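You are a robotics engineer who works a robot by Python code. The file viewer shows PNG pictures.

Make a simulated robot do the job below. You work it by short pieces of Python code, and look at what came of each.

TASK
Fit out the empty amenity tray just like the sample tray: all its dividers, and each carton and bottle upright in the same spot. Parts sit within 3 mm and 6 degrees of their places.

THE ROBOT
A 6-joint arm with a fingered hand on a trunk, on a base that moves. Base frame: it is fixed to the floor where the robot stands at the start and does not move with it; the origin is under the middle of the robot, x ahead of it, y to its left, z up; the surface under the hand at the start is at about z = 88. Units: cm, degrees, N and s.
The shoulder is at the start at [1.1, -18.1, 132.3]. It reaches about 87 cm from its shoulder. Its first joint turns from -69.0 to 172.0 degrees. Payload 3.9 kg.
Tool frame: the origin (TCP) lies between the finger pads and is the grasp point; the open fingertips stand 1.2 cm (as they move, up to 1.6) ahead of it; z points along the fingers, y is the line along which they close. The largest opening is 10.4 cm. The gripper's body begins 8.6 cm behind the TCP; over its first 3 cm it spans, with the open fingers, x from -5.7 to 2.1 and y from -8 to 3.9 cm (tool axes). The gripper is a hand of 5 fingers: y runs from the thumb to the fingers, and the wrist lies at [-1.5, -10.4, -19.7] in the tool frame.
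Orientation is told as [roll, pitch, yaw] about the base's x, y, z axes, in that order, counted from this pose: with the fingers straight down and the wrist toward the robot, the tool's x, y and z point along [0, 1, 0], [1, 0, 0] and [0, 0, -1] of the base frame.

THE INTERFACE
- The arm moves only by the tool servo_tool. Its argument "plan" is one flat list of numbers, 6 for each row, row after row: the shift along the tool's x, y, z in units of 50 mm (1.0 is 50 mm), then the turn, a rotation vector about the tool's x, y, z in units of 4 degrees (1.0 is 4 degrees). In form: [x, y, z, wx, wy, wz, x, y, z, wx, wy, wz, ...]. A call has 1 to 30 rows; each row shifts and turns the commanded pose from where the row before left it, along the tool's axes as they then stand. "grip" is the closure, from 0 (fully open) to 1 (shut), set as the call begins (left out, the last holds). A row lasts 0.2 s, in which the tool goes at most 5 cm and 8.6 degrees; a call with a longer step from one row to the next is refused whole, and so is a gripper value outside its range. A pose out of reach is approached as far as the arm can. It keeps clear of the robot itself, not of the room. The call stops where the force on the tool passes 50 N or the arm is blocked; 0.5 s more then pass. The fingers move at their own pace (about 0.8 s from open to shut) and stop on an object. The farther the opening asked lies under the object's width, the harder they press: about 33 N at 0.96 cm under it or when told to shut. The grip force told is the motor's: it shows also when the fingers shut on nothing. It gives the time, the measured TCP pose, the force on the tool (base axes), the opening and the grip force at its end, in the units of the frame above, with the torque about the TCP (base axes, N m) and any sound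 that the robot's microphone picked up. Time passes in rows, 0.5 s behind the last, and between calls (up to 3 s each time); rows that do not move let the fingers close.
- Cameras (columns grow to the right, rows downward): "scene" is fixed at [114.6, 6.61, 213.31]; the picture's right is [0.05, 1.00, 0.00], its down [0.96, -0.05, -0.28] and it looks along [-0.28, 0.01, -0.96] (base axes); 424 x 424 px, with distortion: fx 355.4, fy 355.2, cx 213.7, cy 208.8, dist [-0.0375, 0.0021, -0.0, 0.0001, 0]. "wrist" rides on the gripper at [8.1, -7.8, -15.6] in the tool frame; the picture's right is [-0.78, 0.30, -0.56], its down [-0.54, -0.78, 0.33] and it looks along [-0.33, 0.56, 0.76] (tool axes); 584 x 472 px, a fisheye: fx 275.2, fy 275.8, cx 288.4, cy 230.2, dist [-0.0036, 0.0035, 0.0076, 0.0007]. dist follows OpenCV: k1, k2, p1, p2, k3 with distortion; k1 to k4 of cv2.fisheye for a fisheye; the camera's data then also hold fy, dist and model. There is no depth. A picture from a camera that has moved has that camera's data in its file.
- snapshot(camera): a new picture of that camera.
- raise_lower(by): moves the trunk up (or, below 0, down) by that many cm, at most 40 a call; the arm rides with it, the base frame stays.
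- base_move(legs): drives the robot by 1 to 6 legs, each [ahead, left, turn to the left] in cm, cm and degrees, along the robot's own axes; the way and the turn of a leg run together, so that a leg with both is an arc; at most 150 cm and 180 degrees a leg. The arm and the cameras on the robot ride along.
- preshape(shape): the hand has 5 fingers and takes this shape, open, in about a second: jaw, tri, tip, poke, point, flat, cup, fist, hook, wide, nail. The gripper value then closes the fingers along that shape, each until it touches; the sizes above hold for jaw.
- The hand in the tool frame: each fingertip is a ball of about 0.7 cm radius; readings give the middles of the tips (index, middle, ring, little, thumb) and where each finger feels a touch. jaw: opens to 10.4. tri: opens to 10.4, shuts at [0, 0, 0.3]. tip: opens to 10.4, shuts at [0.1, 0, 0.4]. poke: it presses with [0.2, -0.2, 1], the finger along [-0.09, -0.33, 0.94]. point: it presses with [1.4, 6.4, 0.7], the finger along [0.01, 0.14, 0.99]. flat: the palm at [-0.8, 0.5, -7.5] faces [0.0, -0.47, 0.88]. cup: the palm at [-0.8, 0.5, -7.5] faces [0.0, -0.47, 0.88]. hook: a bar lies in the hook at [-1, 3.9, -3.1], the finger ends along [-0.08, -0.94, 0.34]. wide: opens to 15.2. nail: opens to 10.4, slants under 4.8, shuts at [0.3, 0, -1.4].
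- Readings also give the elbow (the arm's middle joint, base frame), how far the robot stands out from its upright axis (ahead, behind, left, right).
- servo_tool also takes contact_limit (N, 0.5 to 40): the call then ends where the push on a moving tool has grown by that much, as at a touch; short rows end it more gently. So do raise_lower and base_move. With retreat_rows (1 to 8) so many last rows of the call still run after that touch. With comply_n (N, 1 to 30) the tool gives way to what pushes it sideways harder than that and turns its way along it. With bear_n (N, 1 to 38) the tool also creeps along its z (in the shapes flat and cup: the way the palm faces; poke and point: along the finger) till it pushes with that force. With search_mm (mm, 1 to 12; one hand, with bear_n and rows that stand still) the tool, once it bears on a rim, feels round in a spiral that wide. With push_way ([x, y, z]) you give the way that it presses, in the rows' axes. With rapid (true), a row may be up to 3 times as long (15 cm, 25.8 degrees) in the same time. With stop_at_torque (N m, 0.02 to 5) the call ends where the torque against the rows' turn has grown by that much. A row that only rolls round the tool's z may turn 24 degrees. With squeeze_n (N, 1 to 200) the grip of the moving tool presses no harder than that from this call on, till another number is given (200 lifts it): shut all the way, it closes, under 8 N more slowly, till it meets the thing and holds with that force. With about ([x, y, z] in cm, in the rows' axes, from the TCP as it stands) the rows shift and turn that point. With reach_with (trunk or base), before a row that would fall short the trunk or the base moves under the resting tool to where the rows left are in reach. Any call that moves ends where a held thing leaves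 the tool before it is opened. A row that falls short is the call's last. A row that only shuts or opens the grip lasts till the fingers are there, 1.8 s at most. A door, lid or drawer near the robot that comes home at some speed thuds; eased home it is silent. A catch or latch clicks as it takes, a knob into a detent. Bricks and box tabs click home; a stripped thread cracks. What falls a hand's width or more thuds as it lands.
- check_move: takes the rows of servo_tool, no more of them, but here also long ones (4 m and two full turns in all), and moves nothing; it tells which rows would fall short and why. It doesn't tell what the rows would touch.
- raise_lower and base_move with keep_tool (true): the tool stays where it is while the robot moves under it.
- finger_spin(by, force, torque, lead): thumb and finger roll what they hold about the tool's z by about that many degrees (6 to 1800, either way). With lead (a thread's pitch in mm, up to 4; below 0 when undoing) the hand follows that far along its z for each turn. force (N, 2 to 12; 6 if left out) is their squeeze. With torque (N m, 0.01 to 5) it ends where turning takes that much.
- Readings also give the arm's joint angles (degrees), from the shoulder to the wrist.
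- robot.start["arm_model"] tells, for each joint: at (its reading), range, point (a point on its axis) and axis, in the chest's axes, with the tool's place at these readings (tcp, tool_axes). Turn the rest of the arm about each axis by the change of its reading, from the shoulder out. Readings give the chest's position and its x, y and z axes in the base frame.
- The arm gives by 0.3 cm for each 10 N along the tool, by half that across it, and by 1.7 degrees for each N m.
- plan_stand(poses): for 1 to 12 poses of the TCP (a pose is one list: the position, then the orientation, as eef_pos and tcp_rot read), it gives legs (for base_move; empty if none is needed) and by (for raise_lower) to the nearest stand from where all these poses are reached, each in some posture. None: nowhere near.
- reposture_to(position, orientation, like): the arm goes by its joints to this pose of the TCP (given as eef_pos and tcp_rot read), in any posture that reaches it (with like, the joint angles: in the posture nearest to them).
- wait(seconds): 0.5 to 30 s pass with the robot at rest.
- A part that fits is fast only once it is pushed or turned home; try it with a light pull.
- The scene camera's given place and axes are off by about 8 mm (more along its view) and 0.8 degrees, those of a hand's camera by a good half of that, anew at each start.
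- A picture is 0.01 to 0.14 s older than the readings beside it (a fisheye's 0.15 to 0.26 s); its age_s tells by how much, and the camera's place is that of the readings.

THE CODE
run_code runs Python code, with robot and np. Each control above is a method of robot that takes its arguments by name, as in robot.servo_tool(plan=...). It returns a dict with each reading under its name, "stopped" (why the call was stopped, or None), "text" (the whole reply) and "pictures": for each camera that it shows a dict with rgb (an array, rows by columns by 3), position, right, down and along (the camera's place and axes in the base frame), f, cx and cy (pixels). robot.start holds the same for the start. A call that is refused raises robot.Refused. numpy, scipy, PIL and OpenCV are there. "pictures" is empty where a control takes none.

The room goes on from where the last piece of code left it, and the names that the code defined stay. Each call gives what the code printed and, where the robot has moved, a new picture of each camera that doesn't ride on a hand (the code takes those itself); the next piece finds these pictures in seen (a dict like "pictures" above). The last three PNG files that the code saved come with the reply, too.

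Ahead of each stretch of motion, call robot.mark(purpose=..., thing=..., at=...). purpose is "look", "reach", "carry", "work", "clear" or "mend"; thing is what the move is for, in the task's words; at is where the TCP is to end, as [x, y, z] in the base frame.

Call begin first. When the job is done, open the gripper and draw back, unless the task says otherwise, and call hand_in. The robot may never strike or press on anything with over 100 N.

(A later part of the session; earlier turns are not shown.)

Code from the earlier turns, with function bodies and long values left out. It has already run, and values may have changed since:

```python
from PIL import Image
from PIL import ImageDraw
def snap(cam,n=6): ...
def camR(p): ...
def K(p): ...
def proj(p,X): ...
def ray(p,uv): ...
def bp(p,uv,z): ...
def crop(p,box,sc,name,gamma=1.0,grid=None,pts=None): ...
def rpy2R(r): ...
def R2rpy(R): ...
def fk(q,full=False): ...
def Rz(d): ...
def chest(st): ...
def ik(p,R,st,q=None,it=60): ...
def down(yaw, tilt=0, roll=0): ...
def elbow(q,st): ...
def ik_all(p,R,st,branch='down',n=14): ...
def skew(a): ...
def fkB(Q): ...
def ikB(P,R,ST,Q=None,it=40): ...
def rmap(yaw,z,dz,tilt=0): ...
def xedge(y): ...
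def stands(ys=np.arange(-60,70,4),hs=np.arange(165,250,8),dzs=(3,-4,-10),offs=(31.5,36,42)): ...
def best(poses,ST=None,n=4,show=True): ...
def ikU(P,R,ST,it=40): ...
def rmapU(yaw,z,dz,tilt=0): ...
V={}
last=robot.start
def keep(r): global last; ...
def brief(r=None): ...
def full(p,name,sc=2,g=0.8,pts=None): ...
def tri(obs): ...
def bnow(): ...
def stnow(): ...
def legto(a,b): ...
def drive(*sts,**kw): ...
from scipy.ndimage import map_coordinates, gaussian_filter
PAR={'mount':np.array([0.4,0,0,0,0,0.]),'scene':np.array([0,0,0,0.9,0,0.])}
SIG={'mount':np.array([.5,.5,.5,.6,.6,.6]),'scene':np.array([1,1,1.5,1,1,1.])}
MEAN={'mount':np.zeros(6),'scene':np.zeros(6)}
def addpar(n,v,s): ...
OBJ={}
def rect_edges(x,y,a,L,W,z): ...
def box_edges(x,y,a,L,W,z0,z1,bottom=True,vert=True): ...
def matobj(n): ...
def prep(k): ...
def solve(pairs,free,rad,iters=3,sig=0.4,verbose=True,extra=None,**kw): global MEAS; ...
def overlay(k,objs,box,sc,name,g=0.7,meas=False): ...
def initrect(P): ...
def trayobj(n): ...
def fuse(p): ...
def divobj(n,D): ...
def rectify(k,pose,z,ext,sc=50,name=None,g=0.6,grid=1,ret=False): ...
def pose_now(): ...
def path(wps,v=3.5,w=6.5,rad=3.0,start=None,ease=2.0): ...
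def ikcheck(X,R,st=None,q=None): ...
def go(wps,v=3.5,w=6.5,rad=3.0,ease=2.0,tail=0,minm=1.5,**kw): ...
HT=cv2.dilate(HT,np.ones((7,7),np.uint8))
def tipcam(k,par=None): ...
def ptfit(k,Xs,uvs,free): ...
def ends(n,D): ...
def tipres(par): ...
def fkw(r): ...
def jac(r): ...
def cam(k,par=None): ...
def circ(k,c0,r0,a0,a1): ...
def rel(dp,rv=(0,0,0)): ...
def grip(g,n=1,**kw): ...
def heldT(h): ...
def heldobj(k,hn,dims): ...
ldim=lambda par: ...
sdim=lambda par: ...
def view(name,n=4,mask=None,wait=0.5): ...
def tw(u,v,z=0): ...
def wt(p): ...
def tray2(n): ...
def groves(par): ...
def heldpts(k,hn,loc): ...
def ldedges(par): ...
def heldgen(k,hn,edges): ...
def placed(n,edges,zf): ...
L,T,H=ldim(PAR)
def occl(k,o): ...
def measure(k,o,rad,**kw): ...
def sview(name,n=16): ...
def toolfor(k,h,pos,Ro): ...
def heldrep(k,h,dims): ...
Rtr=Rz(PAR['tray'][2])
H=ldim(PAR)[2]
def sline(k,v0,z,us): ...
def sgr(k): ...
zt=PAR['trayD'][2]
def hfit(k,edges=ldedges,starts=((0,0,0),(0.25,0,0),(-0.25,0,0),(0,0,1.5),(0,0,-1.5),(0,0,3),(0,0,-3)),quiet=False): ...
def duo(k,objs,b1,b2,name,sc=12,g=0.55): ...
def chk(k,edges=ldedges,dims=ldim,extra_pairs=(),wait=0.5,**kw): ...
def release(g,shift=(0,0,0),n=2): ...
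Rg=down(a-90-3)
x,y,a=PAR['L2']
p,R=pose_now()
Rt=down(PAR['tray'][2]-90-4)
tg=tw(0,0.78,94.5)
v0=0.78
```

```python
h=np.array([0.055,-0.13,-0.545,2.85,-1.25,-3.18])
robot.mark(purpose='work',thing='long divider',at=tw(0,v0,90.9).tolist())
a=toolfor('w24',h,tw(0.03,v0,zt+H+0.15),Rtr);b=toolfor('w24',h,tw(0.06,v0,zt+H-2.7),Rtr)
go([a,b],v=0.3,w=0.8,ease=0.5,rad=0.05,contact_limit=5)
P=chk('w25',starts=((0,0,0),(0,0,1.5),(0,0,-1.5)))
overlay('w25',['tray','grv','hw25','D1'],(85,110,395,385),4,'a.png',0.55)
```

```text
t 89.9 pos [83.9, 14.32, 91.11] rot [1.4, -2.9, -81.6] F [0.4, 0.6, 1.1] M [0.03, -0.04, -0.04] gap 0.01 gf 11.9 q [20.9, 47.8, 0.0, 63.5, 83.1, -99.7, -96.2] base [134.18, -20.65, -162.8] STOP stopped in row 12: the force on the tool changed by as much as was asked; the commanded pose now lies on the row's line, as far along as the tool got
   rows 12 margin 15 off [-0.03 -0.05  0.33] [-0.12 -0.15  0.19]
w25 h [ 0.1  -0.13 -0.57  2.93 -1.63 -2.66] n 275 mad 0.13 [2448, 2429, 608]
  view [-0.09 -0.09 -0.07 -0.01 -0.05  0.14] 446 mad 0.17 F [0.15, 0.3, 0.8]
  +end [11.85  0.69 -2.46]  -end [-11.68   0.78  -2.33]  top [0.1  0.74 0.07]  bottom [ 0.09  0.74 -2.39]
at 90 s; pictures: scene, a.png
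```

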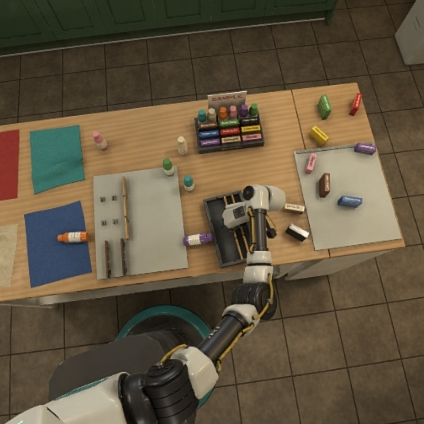

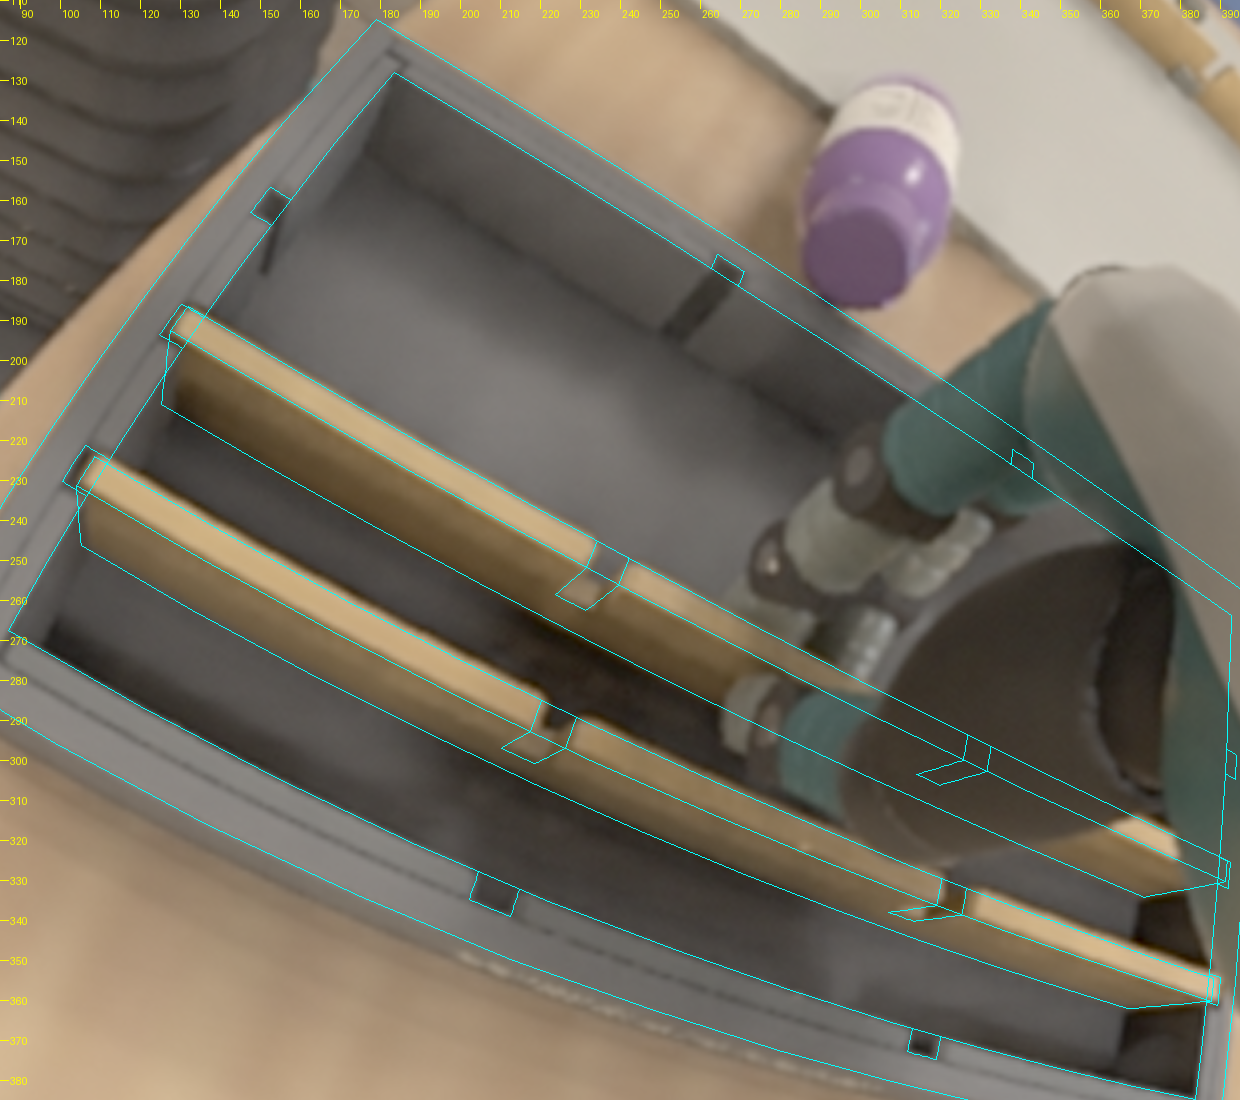

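```python
def plot(curves,name,xr,w=1400,h=300):
    I=Image.new('RGB',(w,h*len(curves)),'white');D=ImageDraw.Draw(I)
    for j,cs in enumerate(curves):
        for t in np.arange(np.ceil(xr[j][0]*10)/10,xr[j][1],0.1):
            x=(t-xr[j][0])/(xr[j][1]-xr[j][0])*w;D.line([(x,j*h),(x,j*h+h)],fill=(220,220,220));D.text((x+1,j*h),'%.1f'%t,fill='black')
        for (x,y),col in zip(cs,['red','green','blue','orange','black']):
            m=(x>=xr[j][0])&(x<=xr[j][1]);y=y[m];y=(y-y.min())/(np.ptp(y)+1e-9)
            D.line(list(zip((x[m]-xr[j][0])/(xr[j][1]-xr[j][0])*w,j*h+h-10-y*(h-30))),fill=col,width=2)
    I.save(name)
def slots(k,name=None,vs=(6.3,3.55,0.78,-2.0,-6.3),g=2.2):
    o,u,v=rectify(k,PAR['tray'],zt,(-13,13,-7,7),50,g=g,ret=True);o=o[...,0];C=[(u,o[np.abs(v-v0)<0.13].mean(0)) for v0 in vs];out={}
    for v0,(u,pr) in zip(vs,C):
        gr=np.gradient(gaussian_filter(pr,1.5));rr=[]
        for s in(1,-1):
            e=[]
            for sg in(-1,1):
                m=np.abs(u-(s*3.94+sg*0.33))<0.3;w=np.clip(sg*gr[m]-0.5*(sg*gr[m]).max(),0,None);e.append((w*u[m]).sum()/(w.sum()+1e-9))
            rr+=[round((e[0]+e[1])/2-s*3.94,2),round(e[1]-e[0],2)]
        out[v0]=rr;print(k,v0,'+slot off/width',rr[0],rr[1],' -slot',rr[2],rr[3])
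    if name: plot([C,C],name,[(3,4.9),(-4.9,-3)])
slots('w25','a.png');slots('w23')
rectify('w25',PAR['tray'],zt,(-13,13,-7.5,7.5),55,'b.png',0.55)
```

```text
w25 6.3 +slot off/width -0.01 0.73  -slot -0.02 0.8
w25 3.55 +slot off/width -0.04 0.64  -slot -0.15 0.83
w25 0.78 +slot off/width 0.1 0.65  -slot 0.04 1.12
w25 -2.0 +slot off/width -0.04 1.09  -slot 0.23 0.6
w25 -6.3 +slot off/width -0.0 0.77  -slot 0.02 1.18
w23 6.3 +slot off/width -0.02 0.81  -slot -0.04 0.85
w23 3.55 +slot off/width -0.03 0.66  -slot -0.03 0.67
w23 0.78 +slot off/width 0.09 0.58  -slot -0.02 1.18
w23 -2.0 +slot off/width -0.1 0.81  -slot -0.24 0.66
w23 -6.3 +slot off/width -0.0 0.83  -slot 0.22 0.7
at 90 s; pictures: a.png, b.png
```

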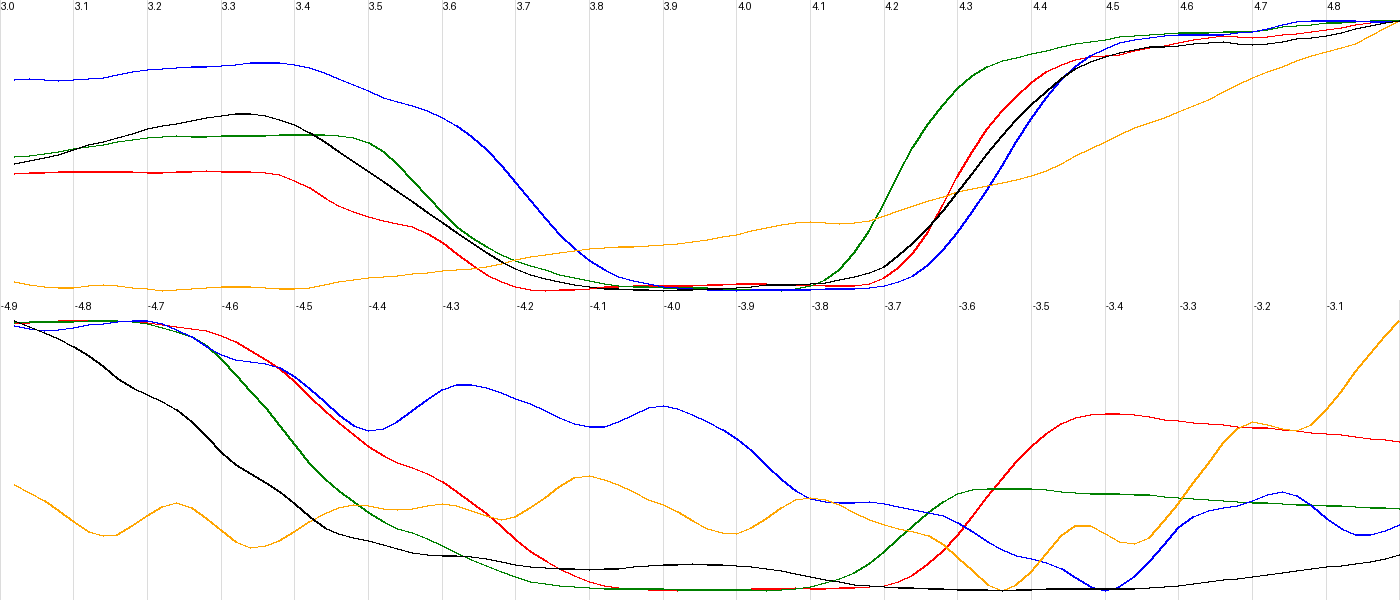

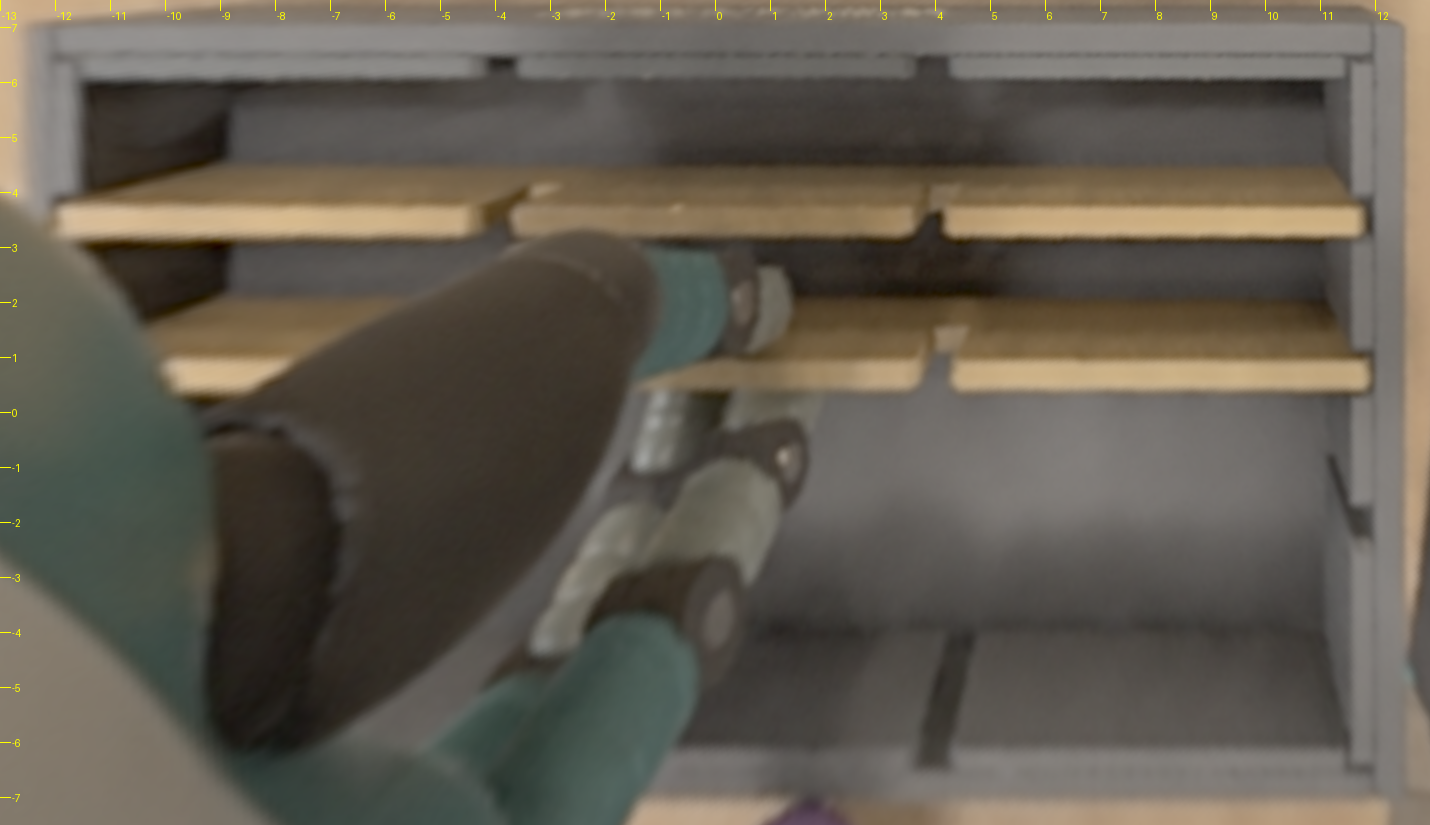

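```python
p,R=pose_now()
go([(p+Rtr@[-0.13,0,0.02],R)],v=0.1,ease=0.5)
P=chk('w26',starts=((0,0,0),));slots('w26',vs=(6.3,3.55,0.78,-6.3))
```

```text
t 90.9 pos [83.9, 14.33, 91.11] rot [1.4, -2.9, -81.6] F [-0.3, 0.3, 0.2] M [0.03, -0.01, -0.02] gap 0.01 gf 12.2 q [20.9, 47.8, 0.0, 63.5, 83.1, -99.7, -96.3] base [134.18, -20.65, -162.8]  
   rows 2 margin 15 off [0.13 0.03 0.02] [-0.01 -0.06 -0.07]
w26 h [ 0.1  -0.13 -0.57  2.92 -1.64 -2.67] n 275 mad 0.14 [2457]
  view [-0.09 -0.09 -0.07 -0.01 -0.05  0.13] 443 mad 0.17 F [0.57, 0.2, 1.15]
  +end [11.85  0.69 -2.46]  -end [-11.69   0.78  -2.33]  top [0.09 0.74 0.07]  bottom [ 0.08  0.74 -2.39]
w26 6.3 +slot off/width -0.01 0.76  -slot -0.03 0.82
w26 3.55 +slot off/width -0.03 0.62  -slot -0.14 0.84
w26 0.78 +slot off/width 0.08 0.63  -slot -0.14 0.81
w26 -6.3 +slot off/width -0.01 0.8  -slot -0.01 1.14
at 91 s; pictures: scene
```

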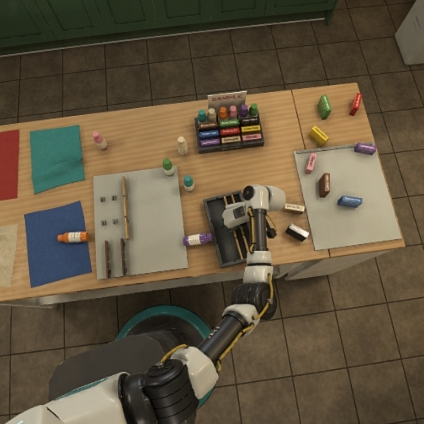

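```python
p,R=pose_now()
go([(p+Rtr@[-0.15,0,0.02],R)],v=0.1,ease=0.5)
P=chk('w27',starts=((0,0,0),));slots('w27',vs=(6.3,3.55,0.78,-6.3))
```

```text
t 92.3 pos [83.75, 14.31, 90.99] rot [1.4, -2.9, -81.6] F [2.8, 1.4, -0.5] M [0.01, -0.01, -0.04] gap 0.01 gf 12.1 q [21.5, 47.5, 0.0, 63.0, 82.5, -100.0, -96.4] base [134.18, -20.64, -162.8]  
   rows 3 margin 15 off [-0.    0.01 -0.1 ] [-0.01 -0.06 -0.07]
w27 h [ 0.14 -0.16 -0.6   2.75 -1.52 -2.73] n 281 mad 0.12 [2441]
  view [-0.02 -0.1  -0.03  0.   -0.05  0.13] 461 mad 0.18 F [2.66, 1.47, -0.13]
  +end [11.75  0.72 -2.37]  -end [-11.78   0.78  -2.31]  top [-0.01  0.75  0.13]  bottom [-0.01  0.75 -2.34]
w27 6.3 +slot off/width -0.02 0.75  -slot -0.02 0.8
w27 3.55 +slot off/width -0.01 0.69  -slot -0.14 0.86
w27 0.78 +slot off/width -0.04 0.65  -slot -0.08 1.04
w27 -6.3 +slot off/width 0.02 0.7  -slot 0.0 1.2
at 93 s; pictures: scene
```

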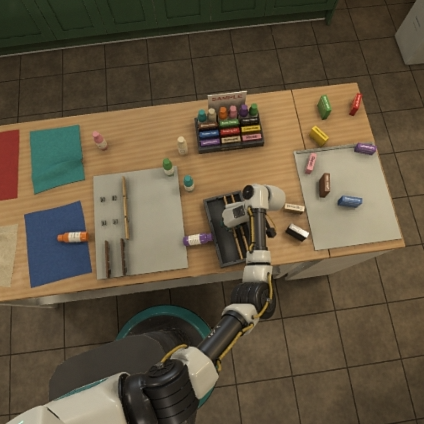

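```python
addpar('D2',[*tw(-0.02,0.77)[:2],PAR['tray'][2]],[.1,.1,.3]);OBJ['D2']=placed('D2',ldedges,lambda par:par['trayD'][2]-0.03)
p,R=pose_now()
robot.mark(purpose='clear',thing='long divider',at=(p+[0,0,3]).tolist())
release(0.905,(0.06,0.05,0))
p,R=pose_now()
x,y,a=PAR['L1'];Rg=down(a-90-3)
go([(p+[0,0,2.5],R)],v=1.5,ease=1)
robot.mark(purpose='reach',thing='long divider',at=[x,y,90.7])
go([(p+[-0.5,-3,5.5],R),([79,-10,97.5],Rg),([x,y+0.5,97],Rg),([x,y,93.8],Rg)],grip=0.75,v=3.8,rad=4)
view('w28',mask=HT);SIG['v_w28'][:]=[.3,.3,.3,.1,.1,.3]
res=solve([('w28',o) for o in ['L1','S1','S2']],['v_w28'],2,iters=3,step=3,endm=1.5,verbose=2)
overlay('w28',['L1','S1','S2'],(0,110,400,400),3,'a.png')
```

```text
t 94.3 pos [83.83, 14.15, 90.9] rot [1.4, -2.9, -81.6] F [-0.4, 0.3, -0.2] M [0.02, 0.01, -0.02] gap 0.93 gf 0.1 q [21.5, 47.4, 0.0, 62.9, 82.6, -99.9, -96.5] base [134.18, -20.65, -162.8]  
   touch None
t 95.4 pos [83.72, 14.19, 93.4] rot [1.3, -2.9, -81.6] F [0.2, 0.4, 0.9] M [-0.01, 0.02, 0.03] gap 0.92 gf 0.0 q [19.9, 50.3, 0.0, 68.0, 86.3, -100.4, -92.5] base [134.18, -20.65, -162.8]  
   rows 3 margin 15 off [-0.11  0.04  0.  ] [-0.01  0.1  -0.01]
t 98.7 pos [74.16, -24.1, 93.91] rot [0.1, -0.1, -88.6] F [-1.2, -0.2, -0.4] M [0.01, -0.03, -0.02] gap 2.39 gf 0.0 q [43.7, 1.5, 0.0, 59.7, 36.8, -92.1, -70.3] base [134.18, -20.64, -162.8]  
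   rows 14 margin 12 off [ 0.03 -0.03  0.11] [-0.1  -0.1  -0.02]
n 468 mad px 0.14
  v_w28 [ 0.01 -0.14 -0.21  0.08  0.01 -0.18] +- [0.02 0.01 0.03 0.08 0.08 0.04]
at 99 s; pictures: scene, a.png
```

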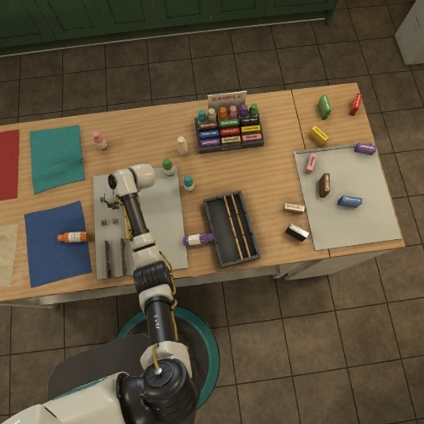

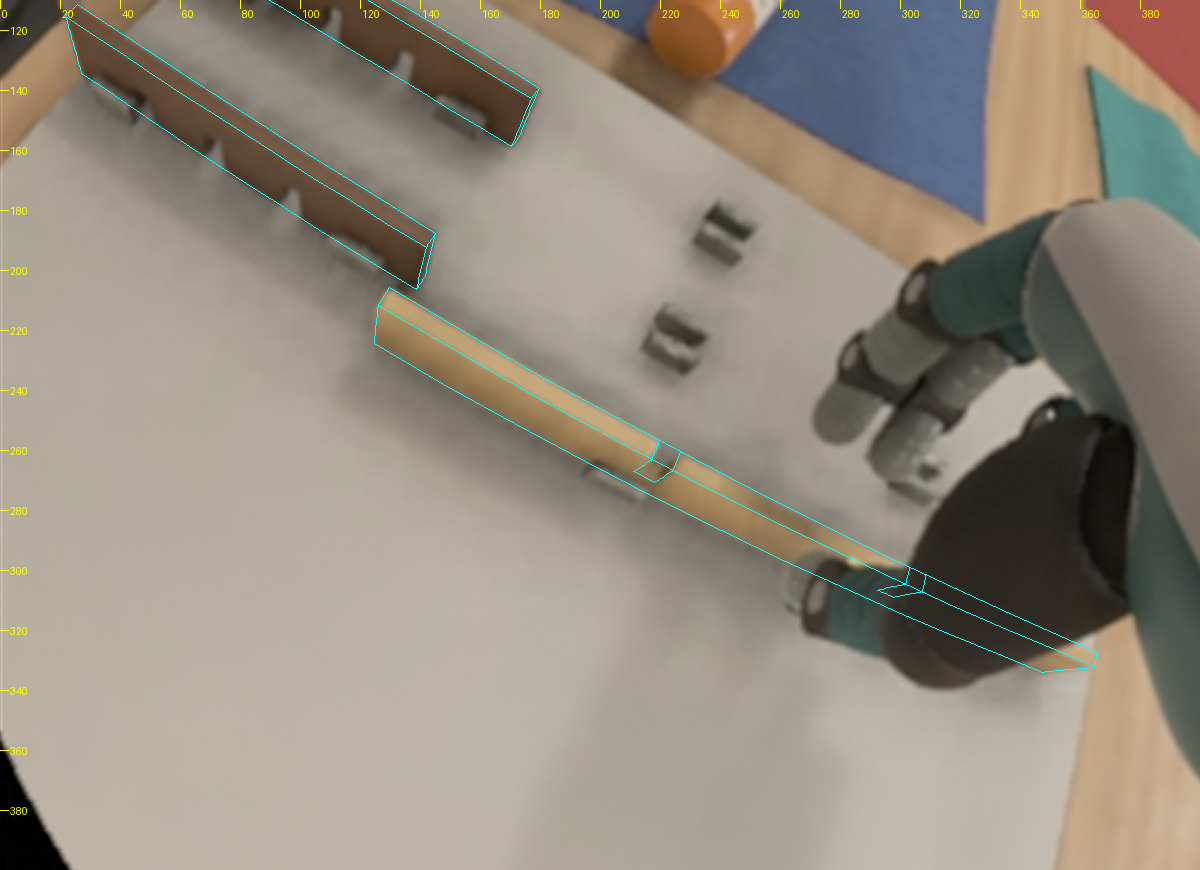

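```python
x,y,a=PAR['L1']
go([toolfor('w28',np.array([0,-0.08,-0.5,0,0,-3]),[x,y,PAR['LD'][3]],Rz(a))],v=1.5)
grip(1.0,squeeze_n=12)
def toolabs(h,pos,Ro):
    t,Rl=heldT(np.array(h,float));Rt=Ro@Rl.T;return (np.array(pos)-Rt@t,Rt)
v0=-2.0;hexp=np.array([0.05,-0.13,-0.55,2.8,-1.3,-3.0])
p,R=pose_now();tg,Rt=toolabs(hexp,tw(0,v0,zt+H+0.9),Rtr)
robot.mark(purpose='carry',thing='long divider',at=tw(0,v0,91.0).tolist())
go([(p+[0,0,1.6],R)],v=0.7,ease=1)
go([(p+[0,0.3,6],R),([84.5,-12,97],down(-85)),(tg+[0,-2,2.3],Rt),(tg,Rt)],v=3.2,rad=4)
MEAN['h'][:]=hexp;PAR['h']=MEAN['h'].copy();SIG['h'][:]=[.3,.1,.1,3,0.7,4]
P=chk('w29')
overlay('w29',['tray','grv','hw29','D1','D2'],(85,130,395,405),4,'a.png',0.55)
```

```text
t 100.2 pos [74.17, -24.1, 90.96] rot [0.1, -0.2, -88.6] F [0.8, 0.6, 0.0] M [0.02, -0.03, 0.01] gap 2.39 gf 0.1 q [44.0, 1.4, 0.0, 53.8, 36.8, -87.5, -73.6] base [134.18, -20.65, -162.8]  
   rows 4 margin 23 off [ 0.05 -0.08  0.02] [-0.12 -0.1  -0.2 ]
t 101.5 pos [74.17, -24.09, 90.98] rot [0.1, -0.1, -88.6] F [0.5, 0.7, 0.6] M [0.02, -0.01, 0.0] gap 0.0 gf 8.4 q [44.0, 1.4, 0.0, 53.8, 36.8, -87.6, -73.6] base [134.18, -20.65, -162.8]  
   tips [[0.91, 0.72, 0.39], [-0.88, 0.88, 0.4], [-2.52, -0.7, -5.61], [-3.58, -0.83, -6.23], [-0.11, -0.97, 0.45]] ['touch: [[0.93, 0.21, 0.5], [-0.9, 0.32, 0.41], -, -, [-0.07, -0.37, 0.44]]']
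t 102.8 pos [74.19, -24.07, 92.53] rot [0.1, -0.1, -88.6] F [0.6, -1.1, -0.2] M [0.02, 0.0, 0.02] gap 0.0 gf 12.1 q [43.6, 1.4, 0.0, 57.5, 36.7, -90.2, -71.6] base [134.18, -20.65, -162.8]  
   rows 4 margin 25 off [ 0.02  0.02 -0.05] [ 0. -0. -0.]
t 106.4 pos [84.23, 11.68, 94.38] rot [1.2, -2.7, -81.1] F [-0.5, 0.3, 0.3] M [-0.04, 0.0, 0.02] gap 0.0 gf 11.8 q [16.5, 50.8, 0.0, 75.9, 88.4, -98.5, -86.8] base [134.18, -20.65, -162.8]  
   rows 16 margin 9 off [-0.07  0.13  0.07] [0.04 0.18 0.43]
w29 h [ 0.22 -0.03 -0.55  0.38 -1.17 -0.12] n 140 mad 0.46 [275, 274, 249, 274, 283, 428, 198]
  view [-0.07 -0.06 -0.05 -0.03 -0.05  0.13] 443 mad 0.13 F [0.22, -0.02, -0.42]
  +end [11.78 -2.59  0.96]  -end [-11.73  -1.62   0.93]  top [ 0.03 -2.01  3.41]  bottom [ 0.02 -2.11  0.95]
at 107 s; pictures: scene, a.png
```

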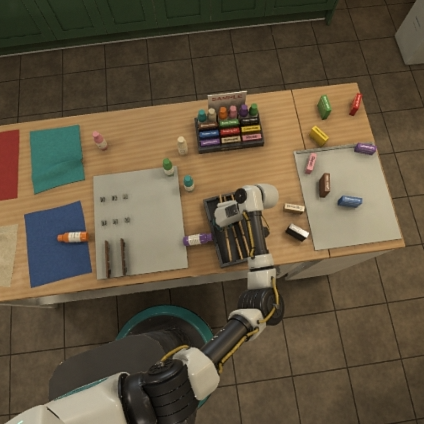

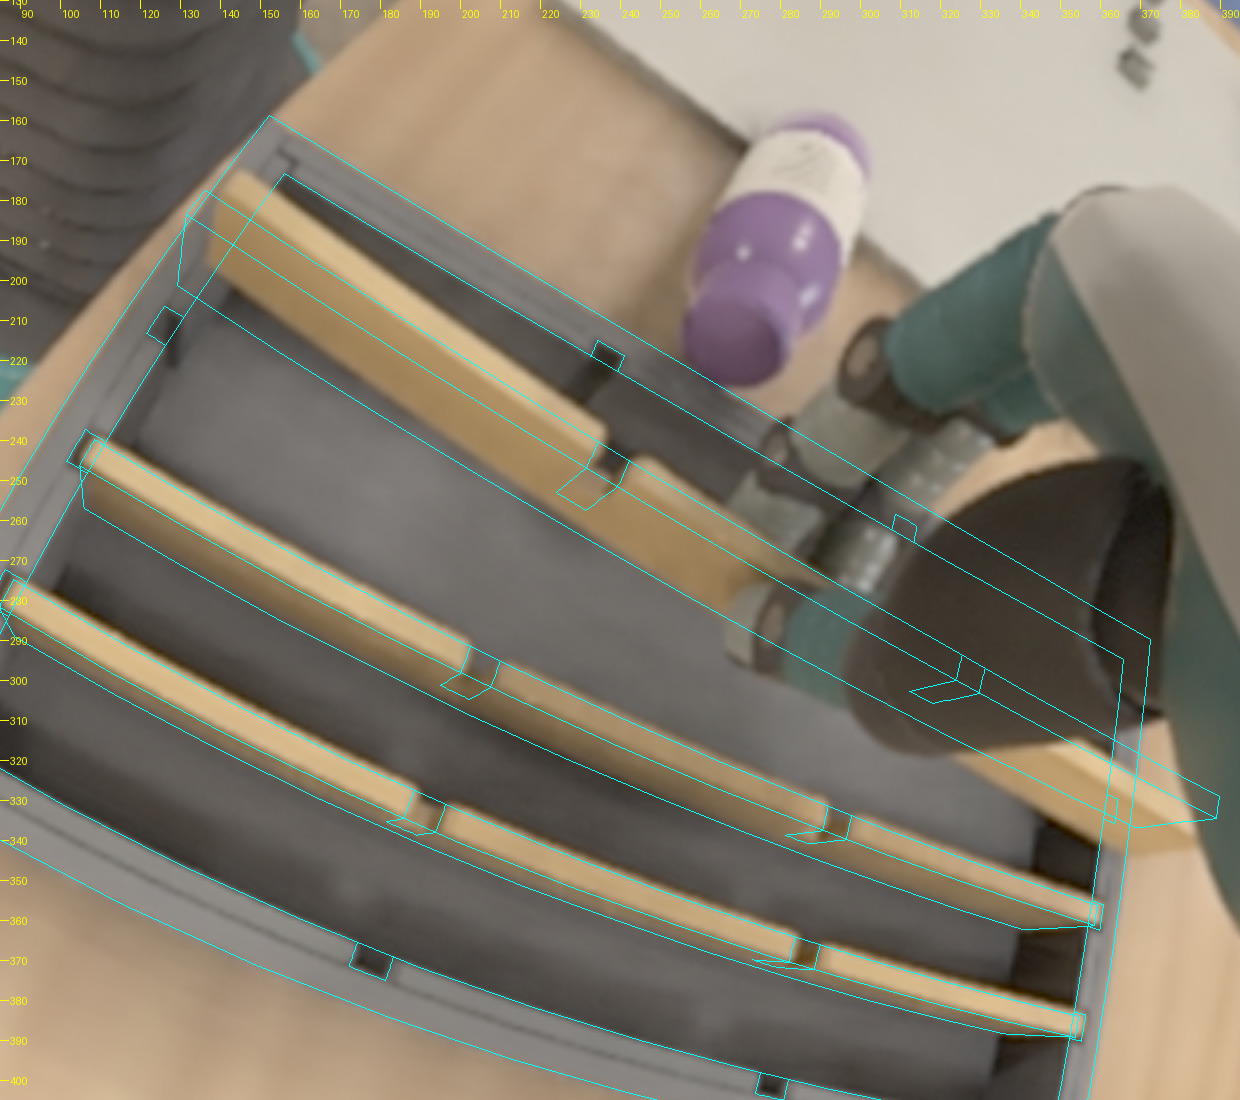

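```python
MEAN['h'][:]=[0.05,0,-0.55,1,-1,3];SIG['h'][:]=[.3,.2,.1,4,0.8,6]
ptfit('w29',heldpts('w29','h',[[L/2,-T/2,0],[L/2,T/2,-H],[-L/2,T/2,-H],[4.24,-T/2,0]]),np.array([(144.5,172),(137,195),(367,344.5),(237,236.5)]),['h'])
hfit('w29');V['w29']['occ']=occl('w29','hw29');P=heldrep('w29',PAR['h'],ldim(PAR));print(last['fingertips'],last['touch'])
hprev=PAR['h'].copy()
go([toolfor('w29',PAR['h'],tw(0.03,v0,zt+H+0.35),Rtr)],v=0.5,w=2,ease=1)
P=chk('w30',starts=((0,0,0),(0,0,1.5),(0,0,-1.5)))
duo('w30',['tray','grv','hw30'],(110,155,170,220),(335,305,395,370),'a.png')
```

```text
[('h', array([ 0.16,  0.06, -0.42,  1.5 , -1.64,  3.67]))] [ 0.3 -0.8 -0.5 -0.1  0.5 -0.3 -0.   1. ]
w29 h [ 0.09  0.05 -0.46  2.45 -1.18  3.37] n 298 mad 0.10 [2948, 2911, 2948, 2948, 2948, 455, 504]
  +end [11.61 -3.29  0.88]  -end [-11.81  -0.9    0.82]  top [-0.11 -2.09  3.32]  bottom [-0.1  -2.09  0.85]
[[0.88, 0.87, 0.39], [-0.72, 0.69, 0.41], [-2.53, -0.41, -6.54], [-3.72, -0.57, -7.08], [0.07, -0.69, 0.43]] [[0.81, 0.43, 0.38], [-0.81, 0.22, 0.34], None, None, [-0.08, -0.25, 0.41]]
t 108.0 pos [84.28, 11.76, 93.84] rot [1.0, -2.2, -75.3] F [-0.6, 0.5, 0.2] M [0.02, -0.01, 0.02] gap 0.0 gf 12.0 q [19.3, 48.4, 0.0, 73.3, 84.8, -103.4, -92.5] base [134.18, -20.65, -162.8]  
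   rows 4 margin 12 off [-0.05 -0.02 -0.05] [ 0.22  0.13 -0.02]
w30 h [ 0.15 -0.04 -0.62  1.78 -0.75  3.16] n 293 mad 0.09 [2831, 2834, 2840]
  view [-0.06 -0.04  0.02 -0.01 -0.03  0.2 ] 448 mad 0.13 F [0.07, 0.3, -0.2]
  +end [11.81 -1.91  0.63]  -end [-11.73  -1.96   0.49]  top [ 0.03 -1.92  3.03]  bottom [ 0.04 -1.93  0.56]
at 109 s; pictures: scene, a.png
```

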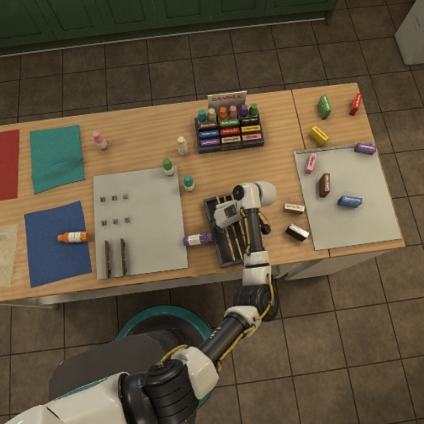

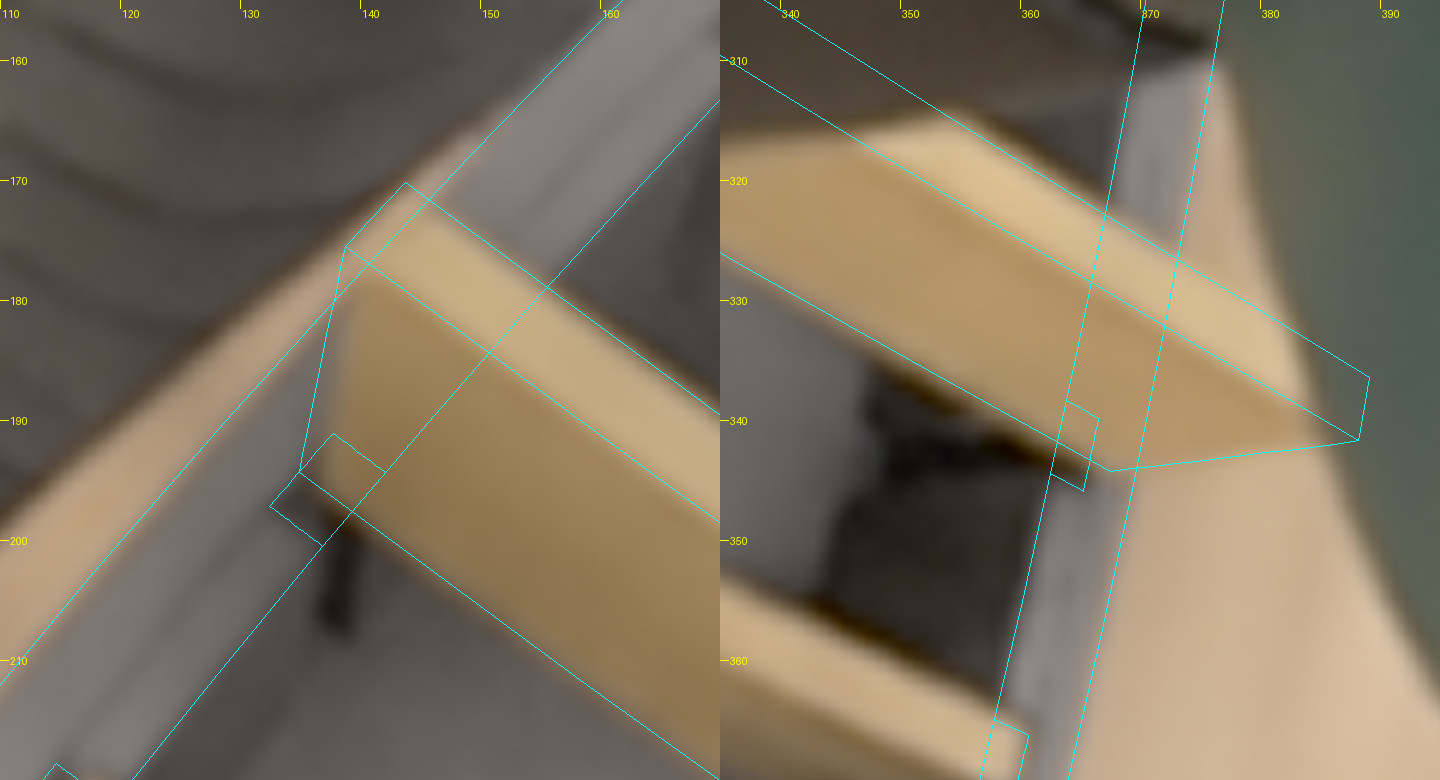

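```python
PAR['h']=hprev.copy();solve([('w30','hw30')],['h'],1.0,iters=2,step=2,endm=1.5,verbose=2)
h=(PAR['h']+hprev)/2;P=heldrep('w30',h,ldim(PAR))
robot.mark(purpose='work',thing='long divider',at=tw(0,v0,90.9).tolist())
a=toolfor('w30',h,tw(0.04,v0,zt+H+0.15),Rtr);m=toolfor('w30',h,tw(0.04,v0,zt+H-1.0),Rtr);b=toolfor('w30',h,tw(-0.04,v0,zt+H-2.7),Rtr)
go([a,m,b],v=0.3,w=0.8,ease=0.5,rad=0.05,contact_limit=5)
P=chk('w31',starts=((0,0,0),(0,0,1.5),(0,0,-1.5),(0,0,-3)));slots('w31',vs=(6.3,3.55,0.78,-2.0,-6.3))
overlay('w31',['tray','grv','hw31','D1','D2'],(60,130,400,420),4,'a.png',0.55)
```

```text
n 294 mad px 0.11
  h [ 0.09  0.04 -0.48  2.19 -1.23  3.42] +- [0.02 0.02 0.04 0.21 0.2  0.11]
  +end [11.74 -2.02  0.39]  -end [-11.79  -1.98   0.43]  top [-0.02 -2.    2.88]  bottom [-0.02 -2.    0.41]
t 110.6 pos [84.23, 11.82, 92.3] rot [1.1, -2.4, -75.4] F [-0.7, 0.2, 0.0] M [0.03, -0.01, -0.02] gap 0.0 gf 11.9 q [19.9, 46.8, 0.0, 70.6, 82.7, -103.0, -94.7] base [134.18, -20.65, -162.8] STOP stopped in row 8: the force on the tool changed by as much as was asked; the commanded pose now lies on the row's line, as far along as the tool got
   rows 11 margin 12 off [-0.01  0.07  1.53] [-0.07 -0.01 -0.08]
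w31 h [ 0.15 -0.04 -0.47 -0.77 -2.99  3.01] n 294 mad 0.12 [2597, 594, 2596, 2573]
  view [-0.05 -0.07 -0.04  0.01 -0.05  0.12] 475 mad 0.14 F [-0.14, 0.06, -0.21]
  +end [11.74 -2.02 -1.47]  -end [-11.78  -2.07  -0.77]  top [ 0.05 -1.91  1.34]  bottom [-0.02 -2.04 -1.12]
w31 6.3 +slot off/width -0.06 0.8  -slot -0.06 0.86
w31 3.55 +slot off/width -0.06 0.62  -slot -0.04 0.65
w31 0.78 +slot off/width -0.04 0.6  -slot -0.07 0.75
w31 -2.0 +slot off/width -0.12 0.6  -slot -0.07 0.83
w31 -6.3 +slot off/width 0.04 0.68  -slot 0.21 0.77
at 111 s; pictures: scene, a.png
```

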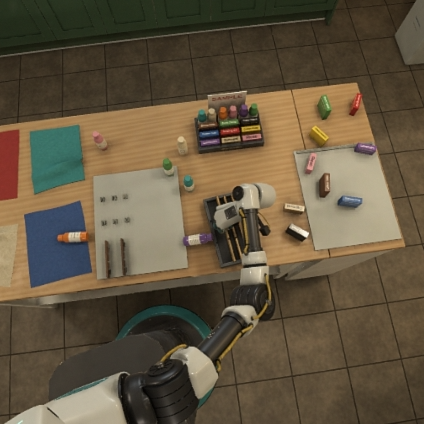

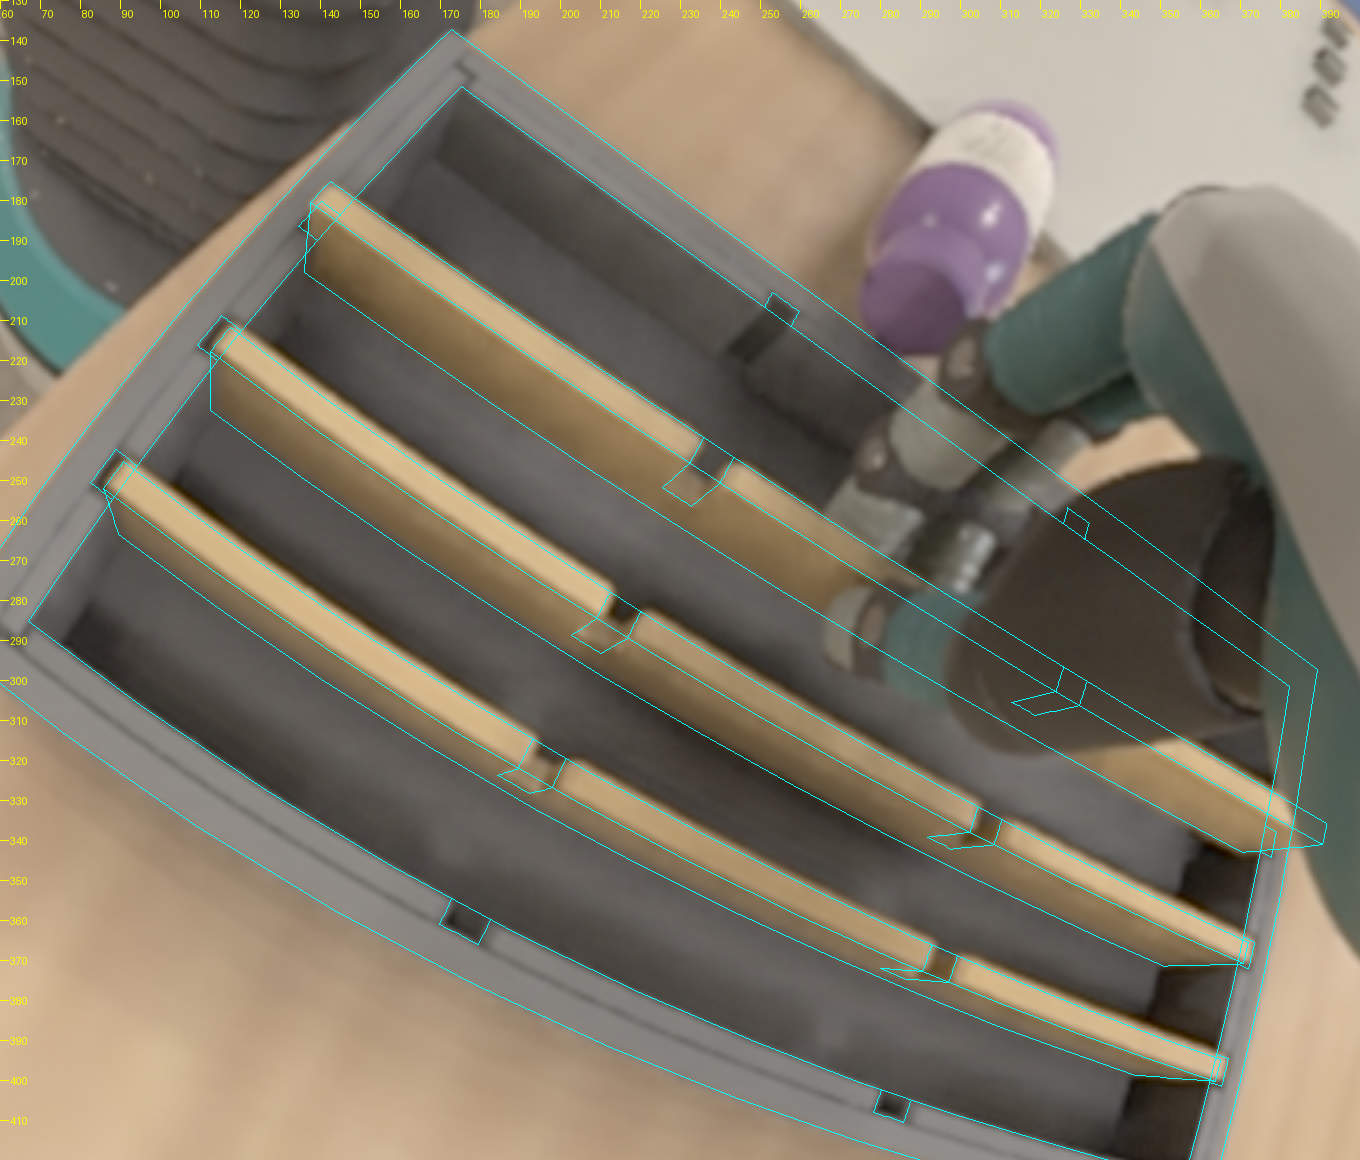

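```python
p,R=pose_now()
go([(p+Rtr@[0.03,-0.03,-1.65],R)],v=0.3,ease=0.5,contact_limit=8)
P=chk('w32',starts=((0,0,0),(0,0,1.5),(0,0,-1.5)));slots('w32',vs=(6.3,3.55,0.78,-2.0,-6.3))
rectify('w32',PAR['tray'],zt,(-13,13,-7.5,7.5),50,'b.png',0.55)
```

```text
t 113.3 pos [84.19, 11.73, 91.13] rot [1.1, -2.4, -75.4] F [0.3, 0.9, 2.3] M [0.02, -0.01, 0.01] gap 0.0 gf 12.0 q [20.6, 45.3, 0.0, 68.2, 80.7, -102.7, -96.6] base [134.18, -20.65, -162.8] STOP stopped in row 7: the force on the tool changed by as much as was asked; the commanded pose now lies on the row's line, as far along as the tool got
   rows 7 margin 12 off [-0.13 -0.04  0.38] [-0.02 -0.03 -0.01]
w32 h [ 0.13 -0.03 -0.48 -0.07 -1.34  3.29] n 290 mad 0.15 [2426, 2428, 571]
  view [-0.05 -0.06 -0.02  0.01 -0.08  0.17] 496 mad 0.15 F [-0.34, 0.44, 2.22]
  +end [11.77 -2.08 -2.35]  -end [-11.77  -2.05  -2.33]  top [-0.   -1.97  0.12]  bottom [-0.   -2.07 -2.34]
w32 6.3 +slot off/width -0.02 0.75  -slot -0.04 0.84
w32 3.55 +slot off/width -0.11 0.73  -slot -0.01 0.65
w32 0.78 +slot off/width -0.03 0.65  -slot -0.07 0.72
w32 -2.0 +slot off/width -0.02 0.64  -slot -0.03 0.58
w32 -6.3 +slot off/width -0.01 0.79  -slot 0.17 0.88
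at 114 s; pictures: scene, b.png
```

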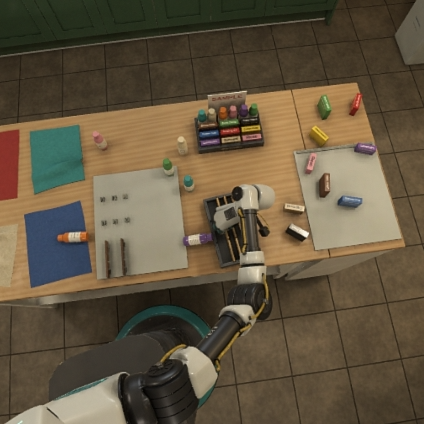

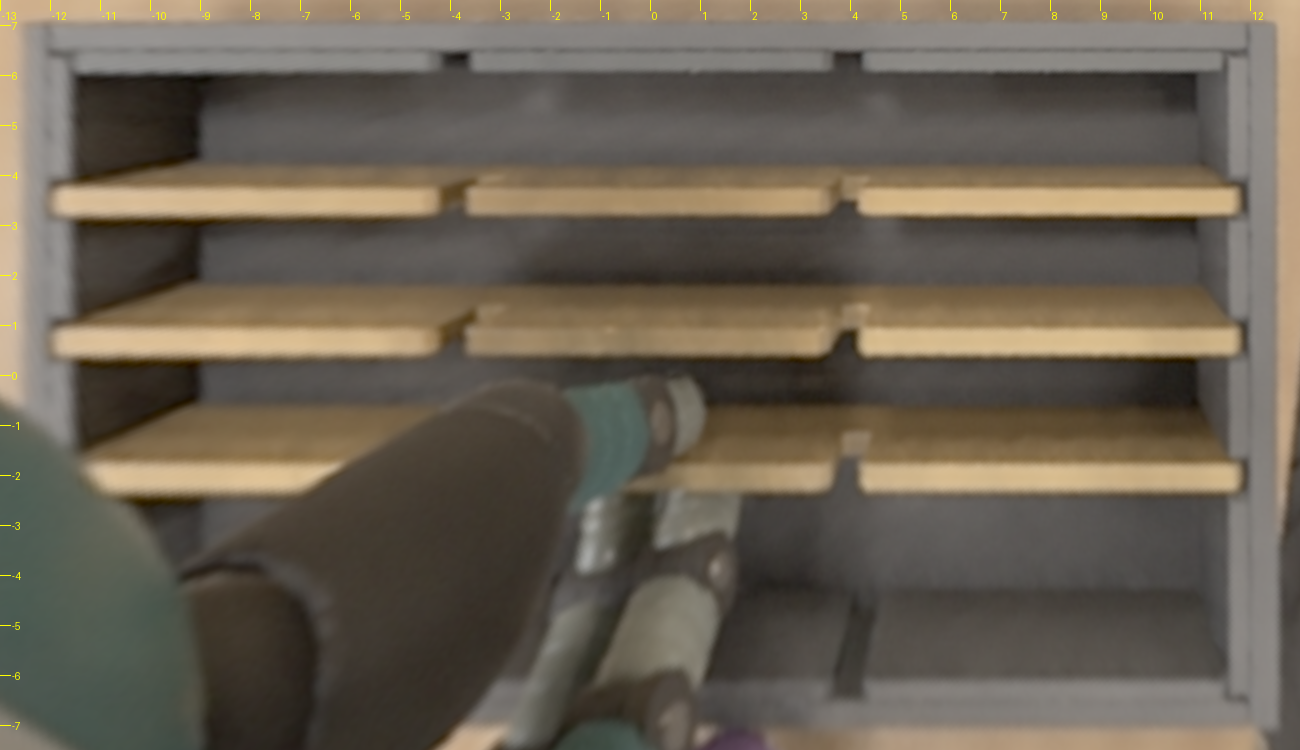

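```python
addpar('D3',[*tw(-0.02,-2.0)[:2],PAR['tray'][2]],[.1,.1,.3]);OBJ['D3']=placed('D3',ldedges,lambda par:par['trayD'][2]-0.03)
def spt(n,d,z): x,y,a=PAR[n];return np.array([x,y,z])+Rz(a)[:,0]*d
ST=stands(ys=np.arange(-64,0,2),hs=np.arange(165,225,4),dzs=(2.8,),offs=(31.5,34,37,40,44,48))
pk=[(spt(n,-4.16,z),down(94.5)) for n in('S1','S2') for z in(90.8,95)]
pl=[(tw(u,-4.16,z),down(191.5)) for u in(3.94,-3.94) for z in(91,96)]
print('pick');_=best(pk,ST);print('place');_=best(pl,ST);print('both');_=best(pk+pl,ST,8)
for tl in (8,15):
    print('tilt',tl);_=best([(p,down(94.5,tl)) for p,R in pk]+[(p,down(191.5,tl)) for p,R in pl],ST,3)
```

```text
pick
    [144.78 -64.   181.     2.8 ] 22.6
    [144.62 -62.   181.     2.8 ] 21.6
    [148.62 -62.   189.     2.8 ] 20.9
    [141.78 -64.   177.     2.8 ] 20.4
place
    [148.66 -14.   197.     2.8 ] 43.9
    [148.82 -16.   197.     2.8 ] 43.6
    [141.48 -24.   185.     2.8 ] 43.3
    [141.64 -26.   185.     2.8 ] 43.2
both
    [146.47 -36.   197.     2.8 ] 10.3
    [146.31 -34.   197.     2.8 ] 9.2
    [142.8 -40.  193.    2.8] 8.9
    [137.3 -46.  189.    2.8] 8.3
    [146.47 -36.   193.     2.8 ] 7.5
    [146.14 -32.   197.     2.8 ] 7.4
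    [142.63 -38.   193.     2.8 ] 6.8
    [140.13 -44.   189.     2.8 ] 6.3
tilt 8
    [146.31 -34.   197.     2.8 ] 7.7
    [149.81 -28.   201.     2.8 ] 7.5
    [149.97 -30.   201.     2.8 ] 6.0
tilt 15
    [149.31 -22.   205.     2.8 ] 6.6
    [149.64 -26.   201.     2.8 ] 6.1
    [149.48 -24.   205.     2.8 ] 5.4
at 114 s; pictures: none, as the robot has not moved
```

```python
def simpath(wps,st,start,q,**kw):
    rows,X,R=path(wps,start=start,**kw);off=Rz(st[2])@np.array([0,0.4,0.25]);Q,mg,el=ikB(X+off,R,st,None,it=60)
    print('rows',len(rows),'margins',mg.round(0).astype(int).tolist(),'elbow zmin %.0f'%el[:,2].min());return Q,mg
def carried(p,R,a,b):
    Rb=Rz(b[2]-a[2]);return Rb@(np.array(p)-np.r_[a[:2],0])+np.r_[b[:2],0],Rb@R
stB=np.array([146,-36,197,2.8]);p,R=pose_now()
s=carried(p+[0,0,5],R,bnow(),stB);print(s[0])
g1=spt('S1',-4.16,94)
wps=[([92,-10,98],down(220)),([89,-18,97.5],down(150)),(g1+[0,0,2],down(94.5)),(g1,down(94.5))]
Q,mg=simpath(wps,stB,s,None,w=7.5,v=3.5)
if mg.min()>3:
    robot.mark(purpose='clear',thing='long divider',at=(p+[0,0,5]).tolist())
    release(0.905,(0,0.05,0));p,R=pose_now();go([(p+[0,0,5],R)],v=2,ease=1)
    robot.mark(purpose='reach',thing='short divider',at=spt('S1',-4.16,90.8).tolist())
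    drive(stB[:3]);go(wps,w=7.5,v=3.5,grip=0.75)
    view('w33',mask=HT);full(V['w33'],'a.png')
```

```text
[96.19 -3.46 96.14]
rows 28 margins [13, 18, 25, 23, 21, 20, 20, 21, 23, 27, 32, 33, 33, 33, 34, 31, 29, 27, 26, 24, 23, 20, 18, 15, 12, 9, 10, 11] elbow zmin 104
t 115.2 pos [84.44, 11.76, 91.18] rot [1.1, -2.4, -75.4] F [-0.1, -0.5, -0.2] M [0.02, 0.01, 0.0] gap 0.83 gf 0.1 q [20.2, 45.4, 0.0, 68.5, 80.9, -102.5, -96.6] base [134.18, -20.65, -162.8]  
   touch None
t 116.5 pos [84.37, 11.79, 96.07] rot [1.1, -2.3, -75.4] F [-1.1, 0.0, -0.1] M [0.01, 0.02, -0.03] gap 0.82 gf 0.1 q [19.0, 50.8, 0.0, 76.4, 87.9, -103.9, -89.4] base [134.18, -20.65, -162.8]  
   rows 4 margin 12 off [-0.07  0.03 -0.11] [ 0.1   0.03 -0.  ]
t 118.8 pos [96.28, -3.39, 96.09] rot [1.2, -2.4, -75.6] F [0.8, -0.9, 0.2] M [0.02, 0.02, 0.02] gap 0.82 gf 0.0 q [19.0, 50.8, 0.0, 76.1, 88.0, -104.1, -89.5] base [145.72, -36.03, -163.3]  
IK margin [ 13.  18.  25.  23.  21.  20.  20.  21.  23.  27.  32.  33.  32.  33.  33.  31.  29.  27.  26.  24.  23.  20.  18.  15.  12. -99. -99. -99.] [  25.46   -8.97    0.     80.75  -46.92 -109.29 -172.  ]
Traceback (most recent call last):
  File "code65", line 16, in <module>
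    drive(stB[:3]);go(wps,w=7.5,v=3.5,grip=0.75)
                   ~~^^^^^^^^^^^^^^^^^^^^^^^^^^^
  File "code27", line 35, in go
    if mg.min()<minm: print('IK margin',mg.round(0),Q[np.argmin(mg)]);raise RuntimeError('path not safe')
                                                                      ^^^^^^^^^^^^^^^^^^^^^^^^^^^^^^^^^^^
RuntimeError: path not safe
at 119 s; pictures: scene
```

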